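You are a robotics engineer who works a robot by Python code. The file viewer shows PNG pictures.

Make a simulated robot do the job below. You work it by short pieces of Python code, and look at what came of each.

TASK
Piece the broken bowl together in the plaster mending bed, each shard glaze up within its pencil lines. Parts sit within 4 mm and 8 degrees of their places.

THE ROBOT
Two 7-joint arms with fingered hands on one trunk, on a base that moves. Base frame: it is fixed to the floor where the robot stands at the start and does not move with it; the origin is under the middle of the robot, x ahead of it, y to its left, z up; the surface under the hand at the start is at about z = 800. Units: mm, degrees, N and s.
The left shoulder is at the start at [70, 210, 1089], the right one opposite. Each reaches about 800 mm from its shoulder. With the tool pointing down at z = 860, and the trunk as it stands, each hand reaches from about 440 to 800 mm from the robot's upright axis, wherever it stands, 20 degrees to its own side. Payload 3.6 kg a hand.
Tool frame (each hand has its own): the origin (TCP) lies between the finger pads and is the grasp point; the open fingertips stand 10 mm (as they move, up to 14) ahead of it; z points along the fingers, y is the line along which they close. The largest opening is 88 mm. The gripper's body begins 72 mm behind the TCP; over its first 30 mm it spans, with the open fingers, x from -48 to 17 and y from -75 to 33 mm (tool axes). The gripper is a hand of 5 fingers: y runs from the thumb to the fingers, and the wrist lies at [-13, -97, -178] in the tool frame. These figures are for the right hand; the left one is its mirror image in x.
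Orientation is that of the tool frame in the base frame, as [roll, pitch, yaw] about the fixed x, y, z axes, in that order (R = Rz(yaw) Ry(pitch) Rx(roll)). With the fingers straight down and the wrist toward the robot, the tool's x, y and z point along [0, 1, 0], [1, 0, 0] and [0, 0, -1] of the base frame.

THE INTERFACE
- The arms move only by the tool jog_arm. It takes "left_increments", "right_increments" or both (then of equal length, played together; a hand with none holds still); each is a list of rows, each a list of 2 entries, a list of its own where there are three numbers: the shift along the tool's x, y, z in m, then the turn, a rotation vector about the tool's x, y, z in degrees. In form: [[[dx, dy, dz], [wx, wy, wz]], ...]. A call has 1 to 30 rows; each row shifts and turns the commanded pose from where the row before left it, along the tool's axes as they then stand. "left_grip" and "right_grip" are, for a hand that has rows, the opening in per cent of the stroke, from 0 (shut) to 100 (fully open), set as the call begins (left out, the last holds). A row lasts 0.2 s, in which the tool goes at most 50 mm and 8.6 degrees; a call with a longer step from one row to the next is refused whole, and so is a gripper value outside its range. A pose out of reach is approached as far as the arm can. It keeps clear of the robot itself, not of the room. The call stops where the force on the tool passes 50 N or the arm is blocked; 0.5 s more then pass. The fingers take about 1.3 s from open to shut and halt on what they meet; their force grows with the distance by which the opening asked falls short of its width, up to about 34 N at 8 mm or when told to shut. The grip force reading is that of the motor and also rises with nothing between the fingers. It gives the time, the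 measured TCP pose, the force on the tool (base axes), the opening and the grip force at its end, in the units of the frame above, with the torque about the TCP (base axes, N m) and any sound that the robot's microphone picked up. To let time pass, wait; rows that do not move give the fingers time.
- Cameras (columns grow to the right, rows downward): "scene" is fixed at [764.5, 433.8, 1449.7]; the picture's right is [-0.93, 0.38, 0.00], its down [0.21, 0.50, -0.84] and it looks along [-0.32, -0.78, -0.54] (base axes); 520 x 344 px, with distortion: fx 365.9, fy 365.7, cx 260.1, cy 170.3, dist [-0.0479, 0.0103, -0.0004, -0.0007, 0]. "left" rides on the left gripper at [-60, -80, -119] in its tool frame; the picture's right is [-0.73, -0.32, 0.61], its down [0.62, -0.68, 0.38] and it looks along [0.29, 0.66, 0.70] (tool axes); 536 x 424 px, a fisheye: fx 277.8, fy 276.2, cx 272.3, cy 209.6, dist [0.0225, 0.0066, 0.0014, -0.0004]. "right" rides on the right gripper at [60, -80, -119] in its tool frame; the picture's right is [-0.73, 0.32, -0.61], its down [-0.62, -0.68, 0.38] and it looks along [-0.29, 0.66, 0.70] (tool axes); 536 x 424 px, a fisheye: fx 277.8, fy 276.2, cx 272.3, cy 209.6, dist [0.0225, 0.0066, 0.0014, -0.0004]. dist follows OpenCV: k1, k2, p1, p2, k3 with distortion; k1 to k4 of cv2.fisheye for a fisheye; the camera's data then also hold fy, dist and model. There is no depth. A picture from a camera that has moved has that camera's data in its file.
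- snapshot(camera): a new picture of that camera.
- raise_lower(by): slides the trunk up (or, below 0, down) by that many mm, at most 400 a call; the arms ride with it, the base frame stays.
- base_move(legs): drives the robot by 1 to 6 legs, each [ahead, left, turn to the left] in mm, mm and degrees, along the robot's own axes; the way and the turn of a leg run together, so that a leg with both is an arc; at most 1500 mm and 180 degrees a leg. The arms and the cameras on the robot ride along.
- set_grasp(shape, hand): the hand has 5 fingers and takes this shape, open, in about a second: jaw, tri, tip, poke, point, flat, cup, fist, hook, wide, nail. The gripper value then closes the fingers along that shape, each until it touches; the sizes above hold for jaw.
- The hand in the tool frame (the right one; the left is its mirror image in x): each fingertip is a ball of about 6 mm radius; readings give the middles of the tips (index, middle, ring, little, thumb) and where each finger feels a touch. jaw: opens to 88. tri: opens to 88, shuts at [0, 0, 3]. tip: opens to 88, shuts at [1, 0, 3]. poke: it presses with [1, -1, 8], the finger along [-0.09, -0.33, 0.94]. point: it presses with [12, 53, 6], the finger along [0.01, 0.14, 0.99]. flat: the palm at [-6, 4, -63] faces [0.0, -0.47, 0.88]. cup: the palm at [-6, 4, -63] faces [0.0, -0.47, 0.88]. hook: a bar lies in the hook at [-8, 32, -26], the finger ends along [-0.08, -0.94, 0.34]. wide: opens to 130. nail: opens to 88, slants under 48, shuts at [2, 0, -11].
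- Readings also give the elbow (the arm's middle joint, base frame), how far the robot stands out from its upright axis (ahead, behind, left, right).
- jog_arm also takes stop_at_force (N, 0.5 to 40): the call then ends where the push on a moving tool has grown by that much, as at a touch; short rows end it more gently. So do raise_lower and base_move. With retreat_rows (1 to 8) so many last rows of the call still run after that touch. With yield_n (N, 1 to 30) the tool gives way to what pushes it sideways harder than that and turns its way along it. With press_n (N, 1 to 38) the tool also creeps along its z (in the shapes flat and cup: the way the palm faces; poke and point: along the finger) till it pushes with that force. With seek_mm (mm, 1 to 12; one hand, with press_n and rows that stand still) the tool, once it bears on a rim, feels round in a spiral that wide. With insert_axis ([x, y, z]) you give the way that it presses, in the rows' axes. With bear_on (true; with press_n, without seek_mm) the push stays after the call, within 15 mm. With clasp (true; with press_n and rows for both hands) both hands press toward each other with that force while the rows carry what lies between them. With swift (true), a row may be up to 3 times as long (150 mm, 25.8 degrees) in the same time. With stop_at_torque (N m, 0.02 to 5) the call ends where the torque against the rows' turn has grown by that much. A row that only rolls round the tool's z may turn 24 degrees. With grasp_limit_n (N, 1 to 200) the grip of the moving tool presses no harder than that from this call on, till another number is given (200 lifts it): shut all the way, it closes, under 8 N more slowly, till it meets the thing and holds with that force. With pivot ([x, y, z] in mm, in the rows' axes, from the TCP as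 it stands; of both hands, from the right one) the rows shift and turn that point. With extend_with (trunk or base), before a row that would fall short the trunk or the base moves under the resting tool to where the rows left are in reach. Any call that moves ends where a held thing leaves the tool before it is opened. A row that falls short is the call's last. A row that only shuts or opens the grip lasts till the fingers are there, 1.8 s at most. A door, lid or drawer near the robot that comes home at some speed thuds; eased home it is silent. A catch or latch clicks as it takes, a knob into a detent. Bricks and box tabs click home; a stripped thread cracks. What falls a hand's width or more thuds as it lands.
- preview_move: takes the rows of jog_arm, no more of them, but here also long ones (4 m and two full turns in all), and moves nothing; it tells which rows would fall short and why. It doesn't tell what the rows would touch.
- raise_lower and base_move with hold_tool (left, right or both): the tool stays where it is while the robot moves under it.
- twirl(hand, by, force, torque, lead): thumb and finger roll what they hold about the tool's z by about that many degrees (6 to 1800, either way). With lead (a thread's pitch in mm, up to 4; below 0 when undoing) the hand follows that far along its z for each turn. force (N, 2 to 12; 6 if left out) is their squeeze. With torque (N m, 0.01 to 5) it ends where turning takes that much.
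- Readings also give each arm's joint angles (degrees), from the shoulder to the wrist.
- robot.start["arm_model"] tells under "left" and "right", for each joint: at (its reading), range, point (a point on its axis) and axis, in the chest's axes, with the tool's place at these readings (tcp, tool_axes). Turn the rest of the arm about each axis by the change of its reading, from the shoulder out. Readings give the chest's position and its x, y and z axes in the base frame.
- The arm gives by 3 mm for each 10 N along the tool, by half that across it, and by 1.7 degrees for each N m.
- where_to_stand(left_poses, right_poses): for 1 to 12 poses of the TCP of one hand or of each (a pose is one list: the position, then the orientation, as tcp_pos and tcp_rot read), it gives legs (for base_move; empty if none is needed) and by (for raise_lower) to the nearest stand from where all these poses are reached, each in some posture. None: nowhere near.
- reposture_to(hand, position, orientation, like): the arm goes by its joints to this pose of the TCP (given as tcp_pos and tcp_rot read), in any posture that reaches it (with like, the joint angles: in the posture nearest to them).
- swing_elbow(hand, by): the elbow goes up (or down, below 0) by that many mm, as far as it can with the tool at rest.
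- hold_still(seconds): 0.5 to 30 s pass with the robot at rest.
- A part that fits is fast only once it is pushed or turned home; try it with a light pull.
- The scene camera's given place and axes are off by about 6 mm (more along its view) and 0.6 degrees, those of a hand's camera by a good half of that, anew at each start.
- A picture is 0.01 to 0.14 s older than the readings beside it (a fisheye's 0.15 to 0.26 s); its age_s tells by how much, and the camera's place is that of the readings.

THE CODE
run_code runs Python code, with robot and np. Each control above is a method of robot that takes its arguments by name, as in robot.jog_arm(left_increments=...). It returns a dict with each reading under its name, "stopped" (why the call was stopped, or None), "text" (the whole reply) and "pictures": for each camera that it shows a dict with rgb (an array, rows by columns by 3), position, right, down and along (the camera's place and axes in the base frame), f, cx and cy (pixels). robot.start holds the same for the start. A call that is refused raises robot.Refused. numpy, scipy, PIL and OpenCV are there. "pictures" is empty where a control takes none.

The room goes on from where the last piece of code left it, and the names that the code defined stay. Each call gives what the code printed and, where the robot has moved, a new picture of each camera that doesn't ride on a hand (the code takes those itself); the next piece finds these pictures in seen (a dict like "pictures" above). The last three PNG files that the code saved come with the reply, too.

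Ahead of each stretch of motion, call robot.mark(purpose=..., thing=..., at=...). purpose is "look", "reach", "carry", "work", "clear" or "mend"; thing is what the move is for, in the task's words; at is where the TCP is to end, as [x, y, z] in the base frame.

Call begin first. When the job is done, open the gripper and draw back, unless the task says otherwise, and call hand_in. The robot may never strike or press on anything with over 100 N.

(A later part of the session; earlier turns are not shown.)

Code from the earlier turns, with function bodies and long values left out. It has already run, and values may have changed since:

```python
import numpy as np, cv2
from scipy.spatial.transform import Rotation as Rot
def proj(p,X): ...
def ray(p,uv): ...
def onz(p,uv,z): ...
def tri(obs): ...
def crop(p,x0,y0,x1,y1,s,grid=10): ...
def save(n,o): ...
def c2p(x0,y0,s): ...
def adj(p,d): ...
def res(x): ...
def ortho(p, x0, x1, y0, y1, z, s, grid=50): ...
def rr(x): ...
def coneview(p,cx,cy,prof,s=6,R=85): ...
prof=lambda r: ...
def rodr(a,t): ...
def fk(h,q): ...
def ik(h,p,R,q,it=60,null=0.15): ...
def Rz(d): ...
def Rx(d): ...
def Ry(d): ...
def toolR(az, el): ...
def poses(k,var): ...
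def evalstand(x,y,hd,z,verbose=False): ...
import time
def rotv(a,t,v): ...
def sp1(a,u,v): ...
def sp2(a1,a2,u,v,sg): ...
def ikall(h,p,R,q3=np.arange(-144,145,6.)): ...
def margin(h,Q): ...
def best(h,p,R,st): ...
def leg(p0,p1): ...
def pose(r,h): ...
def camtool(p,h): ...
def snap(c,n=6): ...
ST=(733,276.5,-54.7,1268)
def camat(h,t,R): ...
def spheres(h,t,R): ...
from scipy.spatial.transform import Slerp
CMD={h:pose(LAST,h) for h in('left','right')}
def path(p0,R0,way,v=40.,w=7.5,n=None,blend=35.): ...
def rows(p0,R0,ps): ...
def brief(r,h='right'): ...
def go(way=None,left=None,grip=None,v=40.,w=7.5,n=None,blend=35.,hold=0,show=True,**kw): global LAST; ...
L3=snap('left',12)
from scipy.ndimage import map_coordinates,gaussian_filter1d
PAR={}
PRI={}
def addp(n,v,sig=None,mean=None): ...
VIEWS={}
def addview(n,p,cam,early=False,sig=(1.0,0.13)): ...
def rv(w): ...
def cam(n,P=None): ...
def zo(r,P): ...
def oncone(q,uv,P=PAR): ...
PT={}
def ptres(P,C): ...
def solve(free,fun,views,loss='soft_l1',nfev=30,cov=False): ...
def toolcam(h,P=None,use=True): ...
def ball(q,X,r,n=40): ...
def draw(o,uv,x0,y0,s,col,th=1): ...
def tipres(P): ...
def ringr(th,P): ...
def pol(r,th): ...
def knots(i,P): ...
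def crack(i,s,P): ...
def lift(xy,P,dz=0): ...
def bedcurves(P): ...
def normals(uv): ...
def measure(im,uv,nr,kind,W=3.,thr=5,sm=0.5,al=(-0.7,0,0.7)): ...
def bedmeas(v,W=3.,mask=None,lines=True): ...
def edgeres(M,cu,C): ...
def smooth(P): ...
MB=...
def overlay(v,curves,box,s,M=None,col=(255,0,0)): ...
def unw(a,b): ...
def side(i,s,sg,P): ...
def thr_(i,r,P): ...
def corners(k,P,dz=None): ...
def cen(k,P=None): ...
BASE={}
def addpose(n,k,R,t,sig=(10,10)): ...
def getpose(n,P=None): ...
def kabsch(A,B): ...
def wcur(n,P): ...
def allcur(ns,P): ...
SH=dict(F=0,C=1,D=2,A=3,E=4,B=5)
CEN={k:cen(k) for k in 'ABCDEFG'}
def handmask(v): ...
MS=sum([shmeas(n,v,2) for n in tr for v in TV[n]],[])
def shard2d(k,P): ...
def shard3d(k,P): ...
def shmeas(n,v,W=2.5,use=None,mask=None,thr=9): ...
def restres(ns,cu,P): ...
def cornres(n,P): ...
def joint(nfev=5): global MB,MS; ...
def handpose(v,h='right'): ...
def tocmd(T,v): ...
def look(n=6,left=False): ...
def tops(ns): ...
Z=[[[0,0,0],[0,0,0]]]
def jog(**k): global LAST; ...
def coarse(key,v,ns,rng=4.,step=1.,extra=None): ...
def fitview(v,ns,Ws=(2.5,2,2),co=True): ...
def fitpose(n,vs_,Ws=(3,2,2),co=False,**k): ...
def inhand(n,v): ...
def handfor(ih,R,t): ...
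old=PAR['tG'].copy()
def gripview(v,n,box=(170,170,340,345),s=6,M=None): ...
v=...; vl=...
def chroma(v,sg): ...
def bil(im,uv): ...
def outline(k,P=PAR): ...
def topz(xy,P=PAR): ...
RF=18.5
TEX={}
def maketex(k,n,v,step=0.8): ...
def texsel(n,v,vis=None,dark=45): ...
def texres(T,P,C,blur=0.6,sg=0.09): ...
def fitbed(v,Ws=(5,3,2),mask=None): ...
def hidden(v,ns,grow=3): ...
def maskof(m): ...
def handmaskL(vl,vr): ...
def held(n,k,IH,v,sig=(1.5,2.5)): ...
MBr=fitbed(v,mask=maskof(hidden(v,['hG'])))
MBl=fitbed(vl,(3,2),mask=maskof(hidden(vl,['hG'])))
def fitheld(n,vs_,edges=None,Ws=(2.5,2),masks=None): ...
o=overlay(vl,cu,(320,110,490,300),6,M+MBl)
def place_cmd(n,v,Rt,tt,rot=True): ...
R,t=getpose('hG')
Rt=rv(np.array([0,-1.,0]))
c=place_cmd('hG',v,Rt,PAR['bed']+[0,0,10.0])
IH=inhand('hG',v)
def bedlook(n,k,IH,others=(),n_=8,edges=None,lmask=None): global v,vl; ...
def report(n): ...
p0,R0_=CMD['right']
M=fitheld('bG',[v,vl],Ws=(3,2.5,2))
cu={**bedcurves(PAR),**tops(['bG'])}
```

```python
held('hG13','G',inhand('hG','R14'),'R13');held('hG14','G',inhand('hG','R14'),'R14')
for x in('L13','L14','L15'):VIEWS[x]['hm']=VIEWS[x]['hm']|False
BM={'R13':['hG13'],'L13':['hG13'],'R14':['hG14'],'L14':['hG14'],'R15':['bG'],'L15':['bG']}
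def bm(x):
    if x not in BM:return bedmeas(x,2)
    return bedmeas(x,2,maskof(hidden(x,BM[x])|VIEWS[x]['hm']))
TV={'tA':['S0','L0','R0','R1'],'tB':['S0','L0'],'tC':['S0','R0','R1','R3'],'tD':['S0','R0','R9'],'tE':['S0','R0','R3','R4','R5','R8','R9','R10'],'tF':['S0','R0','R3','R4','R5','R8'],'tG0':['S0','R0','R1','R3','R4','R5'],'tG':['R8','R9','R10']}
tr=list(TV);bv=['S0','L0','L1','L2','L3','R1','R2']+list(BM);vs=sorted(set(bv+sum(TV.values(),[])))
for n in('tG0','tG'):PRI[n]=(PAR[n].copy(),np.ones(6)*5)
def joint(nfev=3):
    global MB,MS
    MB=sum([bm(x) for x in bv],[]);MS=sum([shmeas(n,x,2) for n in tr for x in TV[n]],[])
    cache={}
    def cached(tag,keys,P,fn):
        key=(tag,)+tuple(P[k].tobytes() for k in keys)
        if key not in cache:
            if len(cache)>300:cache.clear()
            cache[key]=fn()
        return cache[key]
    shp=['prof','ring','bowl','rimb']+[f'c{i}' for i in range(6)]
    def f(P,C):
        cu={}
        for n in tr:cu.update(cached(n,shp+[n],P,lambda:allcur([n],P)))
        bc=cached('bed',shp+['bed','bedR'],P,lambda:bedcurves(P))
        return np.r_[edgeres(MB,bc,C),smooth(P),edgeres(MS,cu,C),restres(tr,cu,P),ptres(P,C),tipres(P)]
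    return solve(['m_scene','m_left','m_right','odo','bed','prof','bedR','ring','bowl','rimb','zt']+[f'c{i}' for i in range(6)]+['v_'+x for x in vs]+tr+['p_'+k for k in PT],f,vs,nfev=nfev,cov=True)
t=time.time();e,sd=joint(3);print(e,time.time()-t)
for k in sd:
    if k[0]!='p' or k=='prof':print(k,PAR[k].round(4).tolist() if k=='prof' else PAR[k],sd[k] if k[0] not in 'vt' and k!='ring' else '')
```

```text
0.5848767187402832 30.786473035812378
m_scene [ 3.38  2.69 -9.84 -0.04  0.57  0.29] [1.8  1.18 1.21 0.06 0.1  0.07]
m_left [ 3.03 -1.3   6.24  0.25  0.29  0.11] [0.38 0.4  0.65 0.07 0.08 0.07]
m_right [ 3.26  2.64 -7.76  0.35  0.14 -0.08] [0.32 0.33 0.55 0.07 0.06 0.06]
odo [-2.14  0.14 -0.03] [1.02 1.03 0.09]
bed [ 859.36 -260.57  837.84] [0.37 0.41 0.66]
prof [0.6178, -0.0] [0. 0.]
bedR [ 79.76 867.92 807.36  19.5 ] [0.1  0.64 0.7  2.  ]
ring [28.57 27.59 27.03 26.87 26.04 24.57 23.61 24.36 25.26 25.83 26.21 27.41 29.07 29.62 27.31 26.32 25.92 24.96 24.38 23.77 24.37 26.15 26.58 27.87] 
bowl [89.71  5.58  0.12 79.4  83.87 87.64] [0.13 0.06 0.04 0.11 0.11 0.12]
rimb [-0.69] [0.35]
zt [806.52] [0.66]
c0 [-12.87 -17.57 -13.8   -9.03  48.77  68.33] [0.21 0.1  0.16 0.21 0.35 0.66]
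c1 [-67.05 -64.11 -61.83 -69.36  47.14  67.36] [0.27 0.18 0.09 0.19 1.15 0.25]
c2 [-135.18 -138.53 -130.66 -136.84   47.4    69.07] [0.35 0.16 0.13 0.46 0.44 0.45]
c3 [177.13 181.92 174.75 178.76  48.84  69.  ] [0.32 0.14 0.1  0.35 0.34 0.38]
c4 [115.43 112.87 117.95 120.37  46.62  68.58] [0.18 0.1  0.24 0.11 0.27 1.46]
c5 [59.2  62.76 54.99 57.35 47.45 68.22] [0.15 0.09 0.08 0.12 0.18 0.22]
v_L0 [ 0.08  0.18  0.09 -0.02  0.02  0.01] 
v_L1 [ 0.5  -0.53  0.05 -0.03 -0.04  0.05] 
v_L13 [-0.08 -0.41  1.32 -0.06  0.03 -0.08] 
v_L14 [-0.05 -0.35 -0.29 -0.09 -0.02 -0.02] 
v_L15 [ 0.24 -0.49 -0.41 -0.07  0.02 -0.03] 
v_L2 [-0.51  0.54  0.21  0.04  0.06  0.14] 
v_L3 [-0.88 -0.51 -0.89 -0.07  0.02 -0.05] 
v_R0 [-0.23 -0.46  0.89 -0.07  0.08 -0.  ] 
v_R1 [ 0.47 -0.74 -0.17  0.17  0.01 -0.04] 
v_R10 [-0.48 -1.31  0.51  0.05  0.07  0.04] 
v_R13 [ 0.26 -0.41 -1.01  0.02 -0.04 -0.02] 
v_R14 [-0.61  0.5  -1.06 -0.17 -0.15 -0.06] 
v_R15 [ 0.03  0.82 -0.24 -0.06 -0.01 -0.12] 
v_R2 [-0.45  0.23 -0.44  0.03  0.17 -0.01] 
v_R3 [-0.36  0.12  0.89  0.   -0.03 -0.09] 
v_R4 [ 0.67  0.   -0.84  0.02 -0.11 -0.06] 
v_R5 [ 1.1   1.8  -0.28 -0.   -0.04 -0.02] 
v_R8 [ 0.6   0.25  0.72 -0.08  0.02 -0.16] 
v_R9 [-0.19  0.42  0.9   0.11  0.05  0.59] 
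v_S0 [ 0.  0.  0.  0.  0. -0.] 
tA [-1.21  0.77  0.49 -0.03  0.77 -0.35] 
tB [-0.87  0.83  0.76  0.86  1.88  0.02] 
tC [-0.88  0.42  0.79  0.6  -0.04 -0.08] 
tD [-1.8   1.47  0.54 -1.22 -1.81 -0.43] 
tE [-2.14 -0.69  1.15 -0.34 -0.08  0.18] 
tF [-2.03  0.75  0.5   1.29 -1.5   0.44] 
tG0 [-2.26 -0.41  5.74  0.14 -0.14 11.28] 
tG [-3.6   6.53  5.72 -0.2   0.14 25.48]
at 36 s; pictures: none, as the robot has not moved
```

```python
def com(k):
    ol=outline(k).astype(np.float32);g=np.stack(np.meshgrid(np.arange(-90,90,1.),np.arange(-90,90,1.)),-1).reshape(-1,2)
    d=np.array([cv2.pointPolygonTest(ol,(float(a),float(b)),False) for a,b in g]);return lift(g[d>0],PAR,PAR['bowl'][1]/2).mean(0),(d>0).sum()
COM={k:com(k)[0] for k in SH}
def radial(k,var,thin=None):
    R,t=getpose('t'+k);i=SH[k];a=PAR[f'c{i}'][0];b=unw(a,PAR[f'c{(i+1)%6}'][0]);tv=PAR['bowl'][1]
    thin=(a+b)/2 if thin is None else thin
    Pin=R@lift(pol(ringr([thin],PAR),[thin]),PAR,tv*0.5)[0]+t;c=R@COM[k]+t;u=(c-Pin)*[1,1,0];u/=np.linalg.norm(u);w=np.array([-u[1],u[0],0])
    th=np.linspace(a+10,b-10,200);rim=lift(pol(PAR['bowl'][0],th),PAR,tv)@R.T+t;j=np.abs((rim-Pin)@w).argmin();Pr=rim[j]
    th2=np.linspace(a,b,60);inn=lift(pol(ringr(th2,PAR),th2),PAR,tv*0.5)@R.T+t;s=(inn-Pin)@w;o=np.argsort(s)
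    dev=np.degrees(np.arctan((np.interp(3,s[o],((inn-Pin)@u)[o])-np.interp(-3,s[o],((inn-Pin)@u)[o]))/6))
    az=np.degrees(np.arctan2(u[1],u[0]));L=(Pr-Pin)@u
    info=dict(L=round(L,1),thin=round(thin,1),thrim=round(th[j],1),az=round(az,1),dev=round(dev,1),zin=round(Pin[2]-PAR['zt'][0],1),zrim=round(Pr[2]-PAR['zt'][0],1),inner=np.interp([-12,-7.5,0,7.5,12],s[o],((inn-Pin)@u)[o]).round(1),span=(s.min().round(1),s.max().round(1)))
    p=Pin+u*L/2;p[2]=PAR['zt'][0]+9.5
    return (p,toolR(az if var=='in' else az+180,0)),info
for k in 'CFDAEB':
    print(k,radial(k,'in')[1])
    for var in('in','out'):
        T,_=radial(k,var);R,t=getpose('t'+k);ih=(T[1].T@R,T[1].T@(t-T[0]));Tp=handfor(ih,np.eye(3),PAR['bed']+[0,0,4])
        print('   ',var,[(round(m),None if q is None else q.round()) for m,q in(best('right',*T,ST),best('right',*Tp,ST))])
```

```text
C {'L': np.float64(77.7), 'thin': np.float64(-101.1), 'thrim': np.float64(-99.6), 'az': np.float64(-118.5), 'dev': np.float64(-5.0), 'zin': np.float64(2.2), 'zrim': np.float64(5.0), 'inner': array([-1.3, -0. , -0. , -1.6, -3.3]), 'span': (np.float64(-14.6), np.float64(13.7))}
    in [(22, array([  66.,   79., -120.,  105.,   21.,  -59.,  132.])), (19, array([  6.,  -2., -12.,  90., -61., -62.,  69.]))]
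    out [(8, array([  74.,   60., -138.,   51.,  -24.,   73.,   24.])), (23, array([  84.,   33., -120.,   70.,  104.,  -58., -103.]))]
F {'L': np.float64(75.9), 'thin': np.float64(-40.0), 'thrim': np.float64(-39.0), 'az': np.float64(-59.5), 'dev': np.float64(7.1), 'zin': np.float64(2.4), 'zrim': np.float64(4.9), 'inner': array([-5.1, -3.1, -0. ,  0.2, -0.2]), 'span': (np.float64(-10.8), np.float64(12.8))}
    in [(15, array([  47.,   75., -126.,   37., -140.,  -40., -107.])), (49, array([ 44.,  52., -84.,  95., -36., -31., 107.]))]
    out [(-99, None), (21, array([  87.,   26., -126.,   71.,  -76.,   59.,   24.]))]
D {'L': np.float64(73.1), 'thin': np.float64(-159.0), 'thrim': np.float64(-158.2), 'az': np.float64(-169.6), 'dev': np.float64(-18.9), 'zin': np.float64(2.5), 'zrim': np.float64(4.4), 'inner': array([-2.2, -0.3, -0. , -2.9, -4.5]), 'span': (np.float64(-11.6), np.float64(10.7))}
    in [(24, array([ 61.,   1., 120., 100., -54., -33.,  -1.])), (-6, array([ 78., -29., 144.,  53., 159., -75., 140.]))]
    out [(19, array([  37.,   85., -108.,   56.,   -0.,   62.,   32.])), (27, array([  85.,   41., -120.,   82.,   95.,  -53.,  -38.]))]
A {'L': np.float64(76.1), 'thin': np.float64(146.3), 'thrim': np.float64(147.7), 'az': np.float64(78.4), 'dev': np.float64(7.4), 'zin': np.float64(2.6), 'zrim': np.float64(5.0), 'inner': array([-4.3, -1.8, -0. ,  0.6,  0.5]), 'span': (np.float64(-12.7), np.float64(14.8))}
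    in [(21, array([  71.,   82., -126.,   96.,  118.,  -60., -140.])), (-99, None)]
    out [(17, array([-48.,  11.,  24., 127.,   0., -55.,  45.])), (27, array([  85.,   45., -120.,   93.,   82.,  -52.,   29.]))]
E {'L': np.float64(78.9), 'thin': np.float64(87.3), 'thrim': np.float64(87.5), 'az': np.float64(74.7), 'dev': np.float64(-4.1), 'zin': np.float64(2.5), 'zrim': np.float64(4.8), 'inner': array([ 0.1,  0.5, -0. , -0.3, -1. ]), 'span': (np.float64(-12.3), np.float64(11.8))}
    in [(-99, None), (-99, None)]
    out [(47, array([ 50.,  76., -96.,  77.,  32., -34.,  99.])), (23, array([  85.,   39., -120.,   95.,   76.,  -58.,  100.]))]
B {'L': np.float64(74.7), 'thin': np.float64(23.2), 'thrim': np.float64(22.0), 'az': np.float64(127.3), 'dev': np.float64(-6.7), 'zin': np.float64(1.4), 'zrim': np.float64(5.0), 'inner': array([-0.5,  0.2, -0. , -1.5, -3.7]), 'span': (np.float64(-16.6), np.float64(15.1))}
    in [(21, array([ 64.,   0., 126., 107., -90., -51.,  75.])), (37, array([  62.,   45., -102.,   68.,   -3.,   44.,   59.]))]
    out [(36, array([  10.,   98., -108.,  107.,   95.,   45.,  -14.])), (21, array([  89.,   28., -126.,   84.,  -90.,   59.,  -19.]))]
at 36 s; pictures: none, as the robot has not moved
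```

```python
p0,R0_=CMD['right']
robot.mark(purpose='clear',thing='foot shard in the mending bed',at=[float(a) for a in p0+[0,0,50]])
r=go([(p0+[0,0,50],R0_)],v=25,show=False)
K='C';TG,info=radial(K,'in',-104);print(info)
pre=(TG[0]+[0,0,28],TG[1]);p0,R0_=CMD['right'];mid=Slerp([0,1],Rot.from_matrix([R0_,pre[1]]))
way=[(np.r_[0.6*p0[:2]+0.4*pre[0][:2],915],mid(0.4).as_matrix()),(pre[0]+[0,0,25],pre[1]),pre]
def check(way,**k):
    pv=robot.preview_move(right_increments=rows(*CMD['right'],path(*CMD['right'],way,**k)))['text'];print(pv.split('\n')[0]);return pv.startswith('every row')
if check(way):
    robot.mark(purpose='reach',thing='wall shard with the inner red flower',at=[float(a) for a in TG[0]])
    r=go(way,grip=100,hold=1)
    v=look(8);M=fitview(v,['tC','tE']);
    save('a.png',overlay(v,tops(['tC','tE','tA','tD']),(0,130,400,424),3.3,M))
```

```text
{'L': np.float64(77.6), 'thin': -104, 'thrim': np.float64(-98.7), 'az': np.float64(-116.8), 'dev': np.float64(-1.5), 'zin': np.float64(2.2), 'zrim': np.float64(5.0), 'inner': array([-2.3, -0.6, -0. , -1. , -2.7]), 'span': (np.float64(-13.3), np.float64(15.0))}
every row is in reach
right meas-cmd [-1.   2.4 -3.2] [ 0.09 -0.27 -0.21]
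t 40.0 stopped None {'right_tcp_pos': [529.9, -288.8, 840.8], 'right_tcp_rot': [-179.8, -0.2, -27.0], 'right_contact_force': [0.4, -0.4, 0.7], 'right_wrist_torque': [0.0, -0.05, -0.01], 'right_gripper_width': 78.6, 'right_finger_force': 0.1, 'right_shape': 'tri', 'right_fingertips': [[7.6, 48.2, 2.8], [-7.9, 49.9, 3.5], [-20.7, -5.5, -47.1], [-30.2, -6.3, -51.9], [-0.6, -50.2, 0.9]], 'right_joint angles': [40.5, 85.3, -89.1, 111.3, 20.8, -61.6, 124.3], 'right_elbow': [374.4, -102.8, 1226.4], "right joints allow a turn about the tool's z of": [80.0, -360.0], 'chest position': [730.8, 274.9, 1266.6]}
R16 rms 0.53 n 195 [ 1.1  -0.18  0.71  0.07  0.04 -0.06]
at 45 s; pictures: scene, a.png
```

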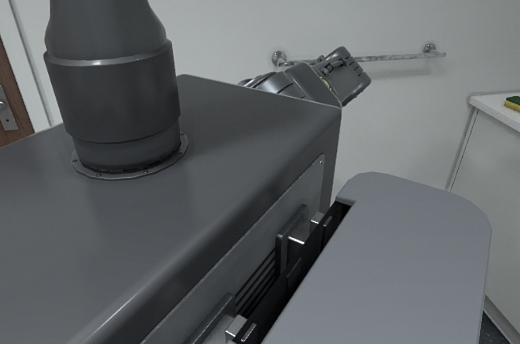

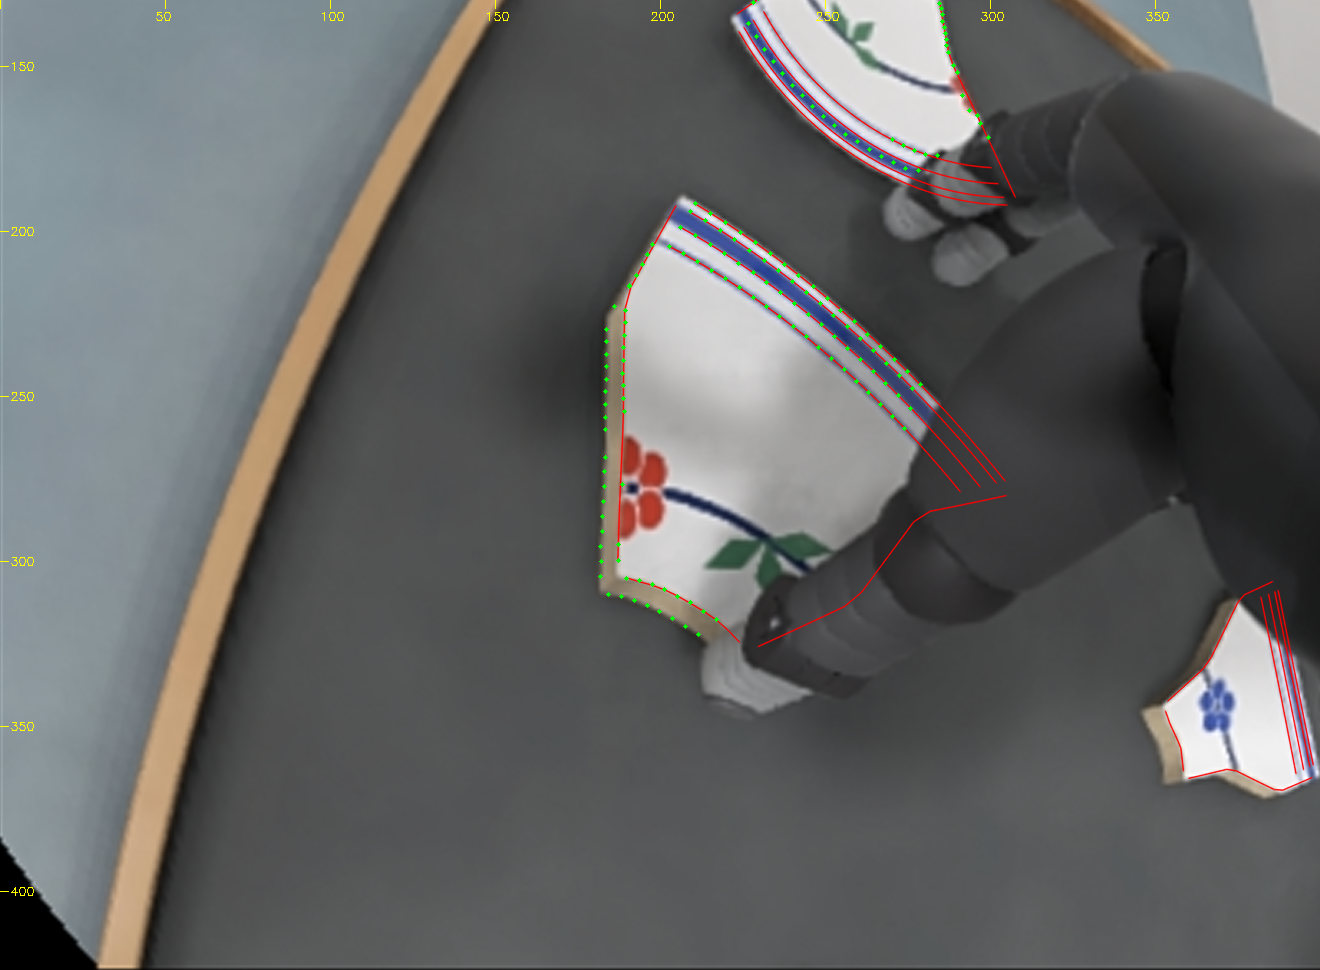

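```python
TG=(TG[0],toolR(info['az'],-0.8));a=handpose(v);print('hand-target',a[0]-TG[0],np.degrees(Rot.from_matrix(a[1]@TG[1].T).as_rotvec()))
print(maketex('C','tC',v))
c=tocmd((TG[0]+[0,0,1.0],TG[1]),v);r=go([c],v=10,hold=2)
v=look();M=fitview(v,['tC','tE']);a=handpose(v);err=TG[1].T@(a[0]-TG[0]);print('hand-target (tool axes)',err,np.degrees(Rot.from_matrix(a[1]@TG[1].T).as_rotvec()),'z over tray',a[0][2]-PAR['zt'])
save('a.png',gripview(v,'tC',(170,160,350,360),5.5))
```

```text
hand-target [-1.6   1.87 25.32] [-0.7   0.33 -0.2 ]
567
right meas-cmd [-0.6  2.2 -3.5] [-0.12 -0.08 -0.31]
t 48.2 stopped None {'right_tcp_pos': [531.9, -290.8, 816.2], 'right_tcp_rot': [-179.3, -0.1, -26.9], 'right_contact_force': [0.5, 0.6, 0.5], 'right_mean force': [0.22, -0.42, -0.28], 'right_wrist_torque': [-0.01, 0.0, 0.02], 'right_gripper_width': 78.6, 'right_finger_force': 0.0, 'right_shape': 'tri', 'right_fingertips': [[7.6, 48.2, 2.8], [-7.9, 49.9, 3.5], [-20.7, -5.5, -47.1], [-30.2, -6.3, -51.9], [-0.6, -50.2, 0.9]], 'right_joint angles': [39.0, 81.9, -89.6, 107.1, 19.7, -60.0, 125.6], 'right_elbow': [383.2, -108.9, 1211.1], "right joints allow a turn about the tool's z of": [90.0, -60.0], 'chest position': [730.8, 274.9, 1266.6]}
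R17 rms 0.55 n 172 [ 0.22  0.79 -0.52  0.11  0.12 -0.06]
hand-target (tool axes) [ 0.89 -1.17 -2.35] [-0.15  0.14 -0.21] z over tray [11.87]
at 52 s; pictures: scene, a.png
```

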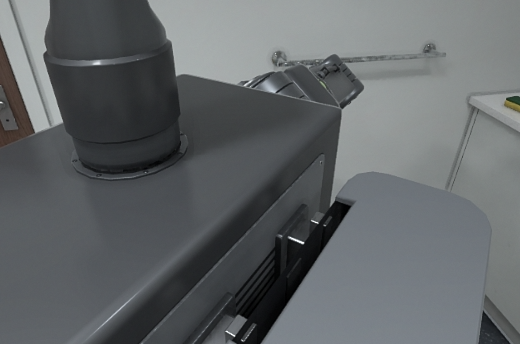

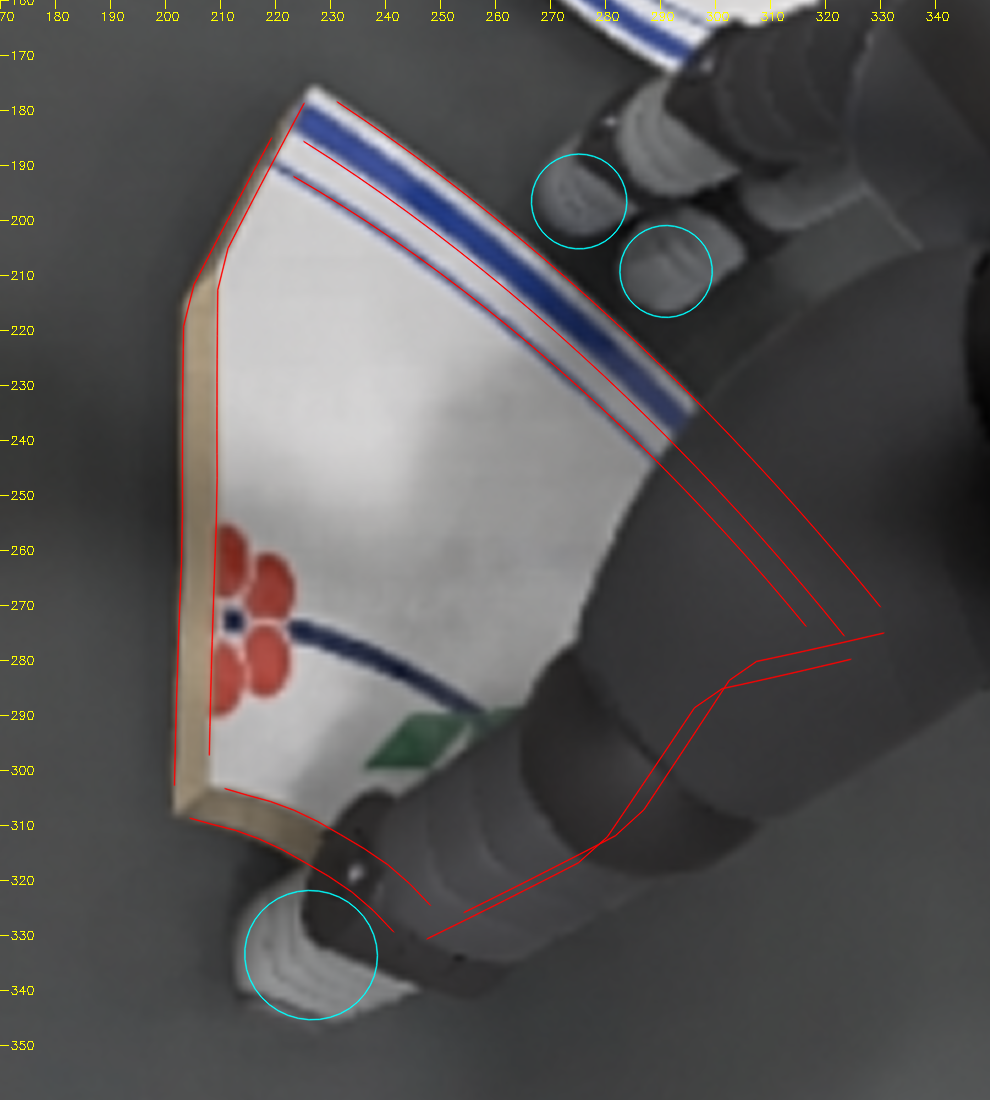

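```python
def sync(r,h='right'):
    CMD[h]=(pose(r,h)[0],CMD[h][1])
r=jog(right_increments=[[[-0.0008,0.001,0.0015],[0,0,0]]]+Z*4,press_n=3);sync(r)
v=look();M=fitview(v,['tC','tE']);a=handpose(v);err=TG[1].T@(a[0]-TG[0]);print('hand-target (tool axes)',err,np.degrees(Rot.from_matrix(a[1]@TG[1].T).as_rotvec()),'z over tray',a[0][2]-PAR['zt'])
save('a.png',gripview(v,'tC',(170,160,350,360),5.5))
```

```text
t 55.1 stopped None {'right_tcp_pos': [531.1, -292.2, 817.2], 'right_tcp_rot': [-179.7, -0.1, -26.9], 'right_contact_force': [0.7, 1.6, 4.7], 'right_mean force': [0.47, 0.64, 3.75], 'right_wrist_torque': [-0.18, 0.12, 0.0], 'right_gripper_width': 79.3, 'right_finger_force': 0.0, 'right_shape': 'tri', 'right_fingertips': [[7.6, 48.2, 2.8], [-8.3, 48.5, 3.2], [-20.7, -5.5, -47.1], [-30.2, -6.3, -51.9], [-0.6, -50.2, 0.9]], 'right_touch': [None, [-8.6, 52.4, 9.4], None, None, None], 'right_joint angles': [38.7, 81.6, -89.6, 106.6, 19.2, -60.0, 126.0], 'right_elbow': [382.6, -111.1, 1211.1], "right joints allow a turn about the tool's z of": [90.0, -60.0], 'chest position': [733.2, 276.0, 1267.0]}
R18 rms 0.58 n 173 [ 0.63  1.13 -0.01  0.04  0.15 -0.16]
hand-target (tool axes) [ 0.01 -0.67 -1.16] [-0.39  0.26 -0.24] z over tray [10.67]
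at 59 s; pictures: scene, a.png
```

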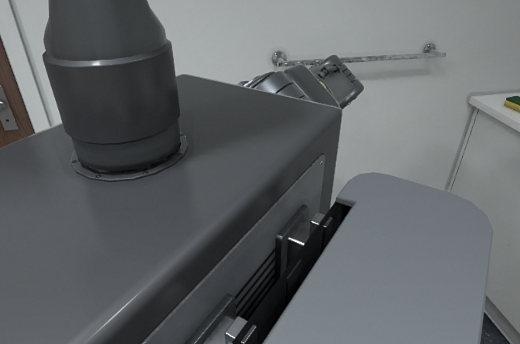

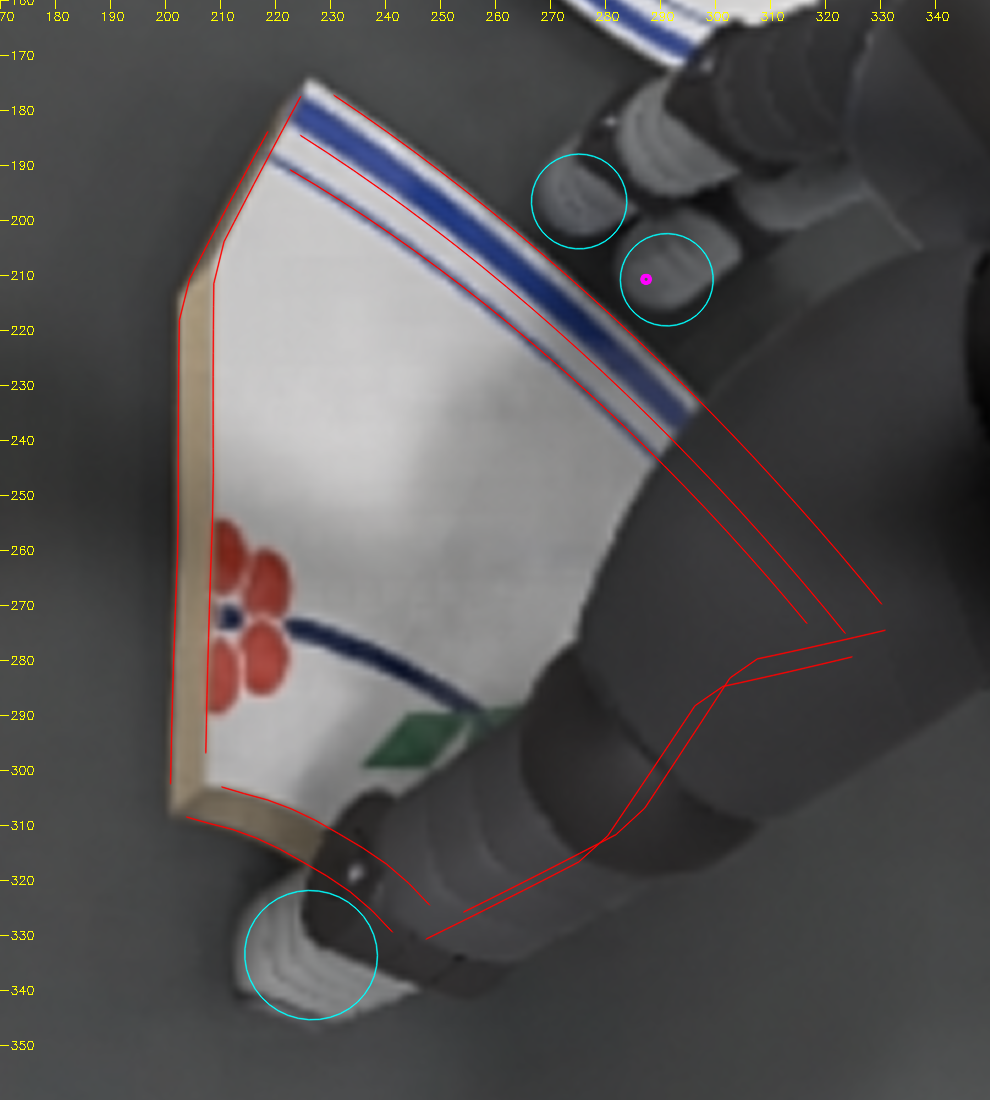

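```python
r=jog(right_increments=Z*2,right_grip=0,grasp_limit_n=4,press_n=3);sync(r)
v=look();fitview(v,['tE'],co=False,Ws=(4,3,2));BASE['hC']=BASE['tC'];addp('hC',PAR['tC'].copy(),np.array([5,5,5,5,5,5.]));M=fitheld('hC',[v],Ws=(3,2.5,2));print(PAR['hC']-PAR['tC'])
def showih(n,v):
    k=BASE[n][0];ih=inhand(n,v);cu=shard3d(k,PAR);f=lambda X:X@ih[0].T+ih[1]
    for nm in('e_in','e_in_b','e_rim','e_rim_b'):
        X=f(cu[nm]);o=np.argsort(X[:,0]);print(nm,[np.array([x,np.interp(x,X[o,0],X[o,1]),np.interp(x,X[o,0],X[o,2])]).round(1).tolist() for x in(-8,0,8)])
    return ih
IH=showih('hC',v)
save('a.png',gripview(v,'hC',(170,160,350,360),5.5))
```

```text
t 62.2 stopped None {'right_tcp_pos': [532.2, -291.3, 817.0], 'right_tcp_rot': [-179.8, 0.0, -26.7], 'right_contact_force': [-0.3, -0.1, 3.1], 'right_mean force': [-0.69, -0.99, 3.38], 'right_wrist_torque': [-0.08, 0.08, 0.01], 'right_gripper_width': 75.6, 'right_finger_force': 3.6, 'right_shape': 'tri', 'right_fingertips': [[6.8, 44.5, 3.9], [-6.2, 42.2, 3.1], [-20.7, -5.5, -47.1], [-30.2, -6.3, -51.9], [-0.6, -44.5, 3.5]], 'right_touch': [None, [-8.2, 42.3, 9.1], None, None, None], 'right_joint angles': [38.8, 81.7, -89.6, 106.6, 19.4, -59.8, 125.7], 'right_elbow': [382.6, -111.1, 1211.1], "right joints allow a turn about the tool's z of": [90.0, -60.0], 'chest position': [731.6, 274.7, 1266.5]}
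R19 rms 0.82 n 72 [-0.46  1.18  0.77  0.06  0.09 -0.01]
hC rms 0.17 edges 93 texels [438] [-0.66  0.86  0.79  0.56  0.09  0.14] sd [0.03 0.03 0.04 0.09 0.02 0.04]
[ 0.22  0.44  0.01 -0.05  0.12  0.22]
e_in [[-8.0, -38.5, 5.6], [0.0, -37.9, 6.5], [8.0, -39.3, 6.1]]
e_in_b [[-8.0, -41.3, 10.3], [0.0, -40.8, 11.3], [8.0, -42.1, 10.9]]
e_rim [[-8.0, 37.7, 5.4], [0.0, 38.2, 5.6], [8.0, 38.0, 5.3]]
e_rim_b [[-8.0, 34.0, 10.2], [0.0, 34.5, 10.4], [8.0, 34.4, 10.1]]
at 62 s; pictures: scene, a.png
```

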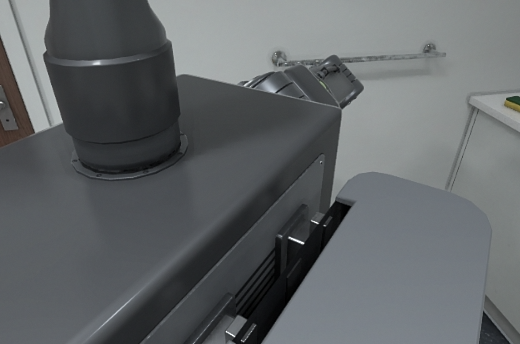

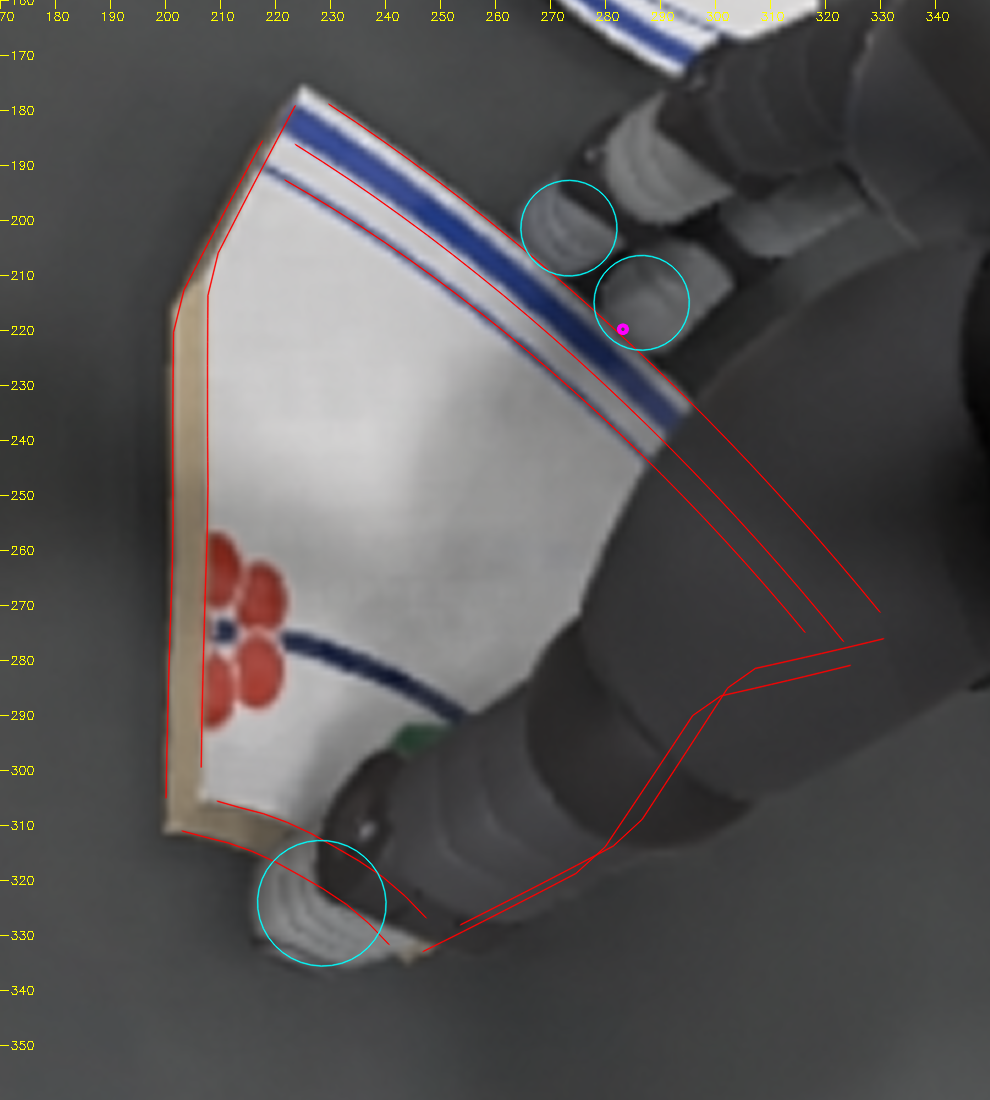

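```python
w=np.degrees(Rot.from_matrix(toolR(0,-0.8).T@toolR(0,0.4)).as_rotvec());print(w)
r=jog(right_increments=[[[0,0,0.0006],[float(a) for a in w]]]+Z*4,right_grip=0,grasp_limit_n=5.5,press_n=1.5);CMD['right']=(pose(r,'right')[0],CMD['right'][1]@rv(w))
v=look();fitview(v,['tE'],co=False,Ws=(4,3,2));M=fitheld('hC',[v],Ws=(3,2.5,2));print(PAR['hC']-PAR['tC'])
IH=showih('hC',v)
save('a.png',gripview(v,'hC',(170,160,350,360),5.5))
```

```text
[-1.2  0.   0. ]
t 63.7 stopped None {'right_tcp_pos': [532.6, -290.8, 817.3], 'right_tcp_rot': [179.6, -0.1, -26.9], 'right_contact_force': [-0.3, -0.2, 2.4], 'right_mean force': [-0.16, -0.21, 2.24], 'right_wrist_torque': [0.03, -0.01, 0.0], 'right_gripper_width': 73.4, 'right_finger_force': 5.7, 'right_shape': 'tri', 'right_fingertips': [[7.2, 41.8, 4.2], [-7.0, 40.8, 3.2], [-21.2, -5.1, -51.4], [-30.8, -5.7, -56.9], [-0.2, -42.4, 2.8]], 'right_touch': [[6.8, 36.5, 3.6], [-7.0, 36.8, 5.6], None, None, [-2.3, -38.6, 5.1]], 'right_joint angles': [38.5, 81.6, -89.6, 106.9, 18.4, -60.6, 126.5], 'right_elbow': [382.6, -111.1, 1211.1], "right joints allow a turn about the tool's z of": [90.0, -60.0], 'chest position': [731.7, 274.7, 1266.5]}
R20 rms 0.91 n 71 [ 0.97  1.5  -0.49  0.15  0.05  0.07]
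hC rms 0.34 edges 92 texels [447] [-1.28  0.85  0.25 -1.94 -2.79  0.28] sd [0.03 0.03 0.04 0.07 0.1  0.07]
[-0.4   0.43 -0.54 -2.55 -2.75  0.36]
e_in [[-8.0, -37.2, 7.0], [0.0, -36.8, 7.3], [8.0, -38.3, 6.3]]
e_in_b [[-8.0, -40.2, 11.7], [0.0, -39.6, 12.1], [8.0, -41.0, 11.1]]
e_rim [[-8.0, 38.8, 6.4], [0.0, 39.3, 6.0], [8.0, 39.1, 5.2]]
e_rim_b [[-8.0, 35.2, 11.2], [0.0, 35.6, 10.8], [8.0, 35.5, 10.1]]
at 64 s; pictures: scene, a.png
```

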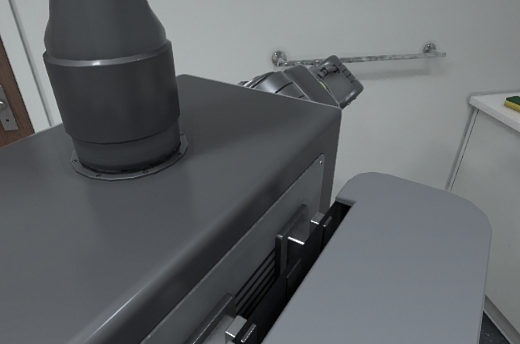

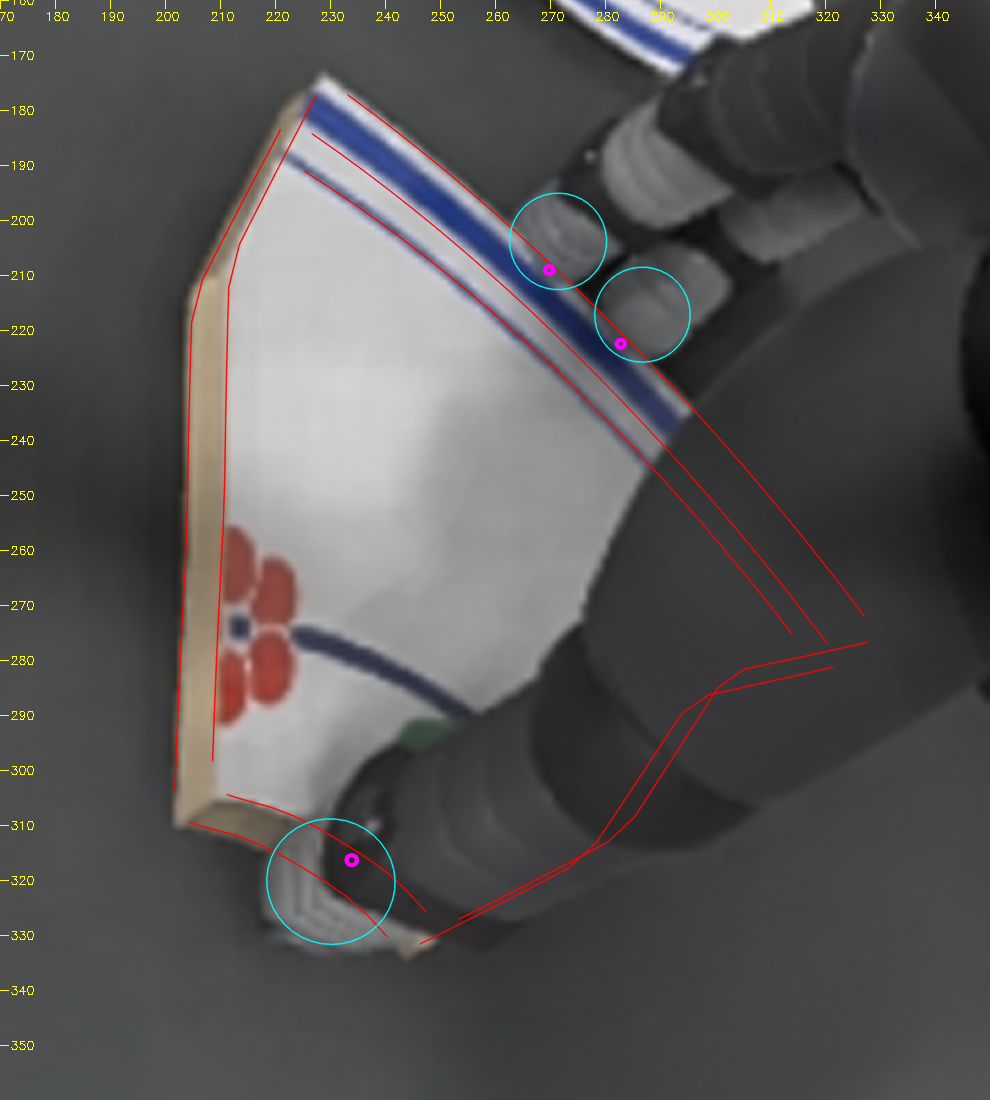

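```python
v0=v;p0,R0_=CMD['right']
robot.mark(purpose='carry',thing='wall shard with the inner red flower to its pencil field',at=[850,-317,866])
r=go([(p0+[0,0,12],R0_)],v=4,hold=1)
v=look();fitview(v,['tE'],co=False,Ws=(4,3,2))
save('a.png',np.hstack([crop(VIEWS[x],180,160,330,350,5.5) for x in(v0,v)]))
```

```text
CMD reset right
right meas-cmd [-1.4 -0.8 -5.3] [-0.12 -0.08 -0.31]
t 65.2 stopped stopped in row 6 (right hand): the held thing left the tool; the commanded pose is now the measured one {'right_tcp_pos': [531.2, -291.6, 824.0], 'right_tcp_rot': [179.5, -0.1, -26.9], 'right_contact_force': [0.2, -0.9, -0.8], 'right_wrist_torque': [0.02, 0.0, -0.02], 'right_gripper_width': 54.9, 'right_finger_force': 0.1, 'right_shape': 'tri', 'right_fingertips': [[7.0, 34.4, 2.5], [-8.4, 29.8, 3.1], [-20.9, -6.2, -46.2], [-29.7, -6.8, -52.3], [-0.6, -34.5, 3.1]], 'right_joint angles': [38.8, 82.6, -89.0, 108.3, 18.9, -61.3, 125.9], 'right_elbow': [379.2, -110.2, 1215.1], "right joints allow a turn about the tool's z of": [80.0, -60.0], 'chest position': [731.6, 274.5, 1266.5], 'stopped in row 6 (right hand)': 'the held thing left the tool; the commanded pose is now the measured one'}
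R21 rms 0.78 n 76 [0.59 1.04 0.79 0.06 0.07 0.02]
at 67 s; pictures: scene, a.png
```

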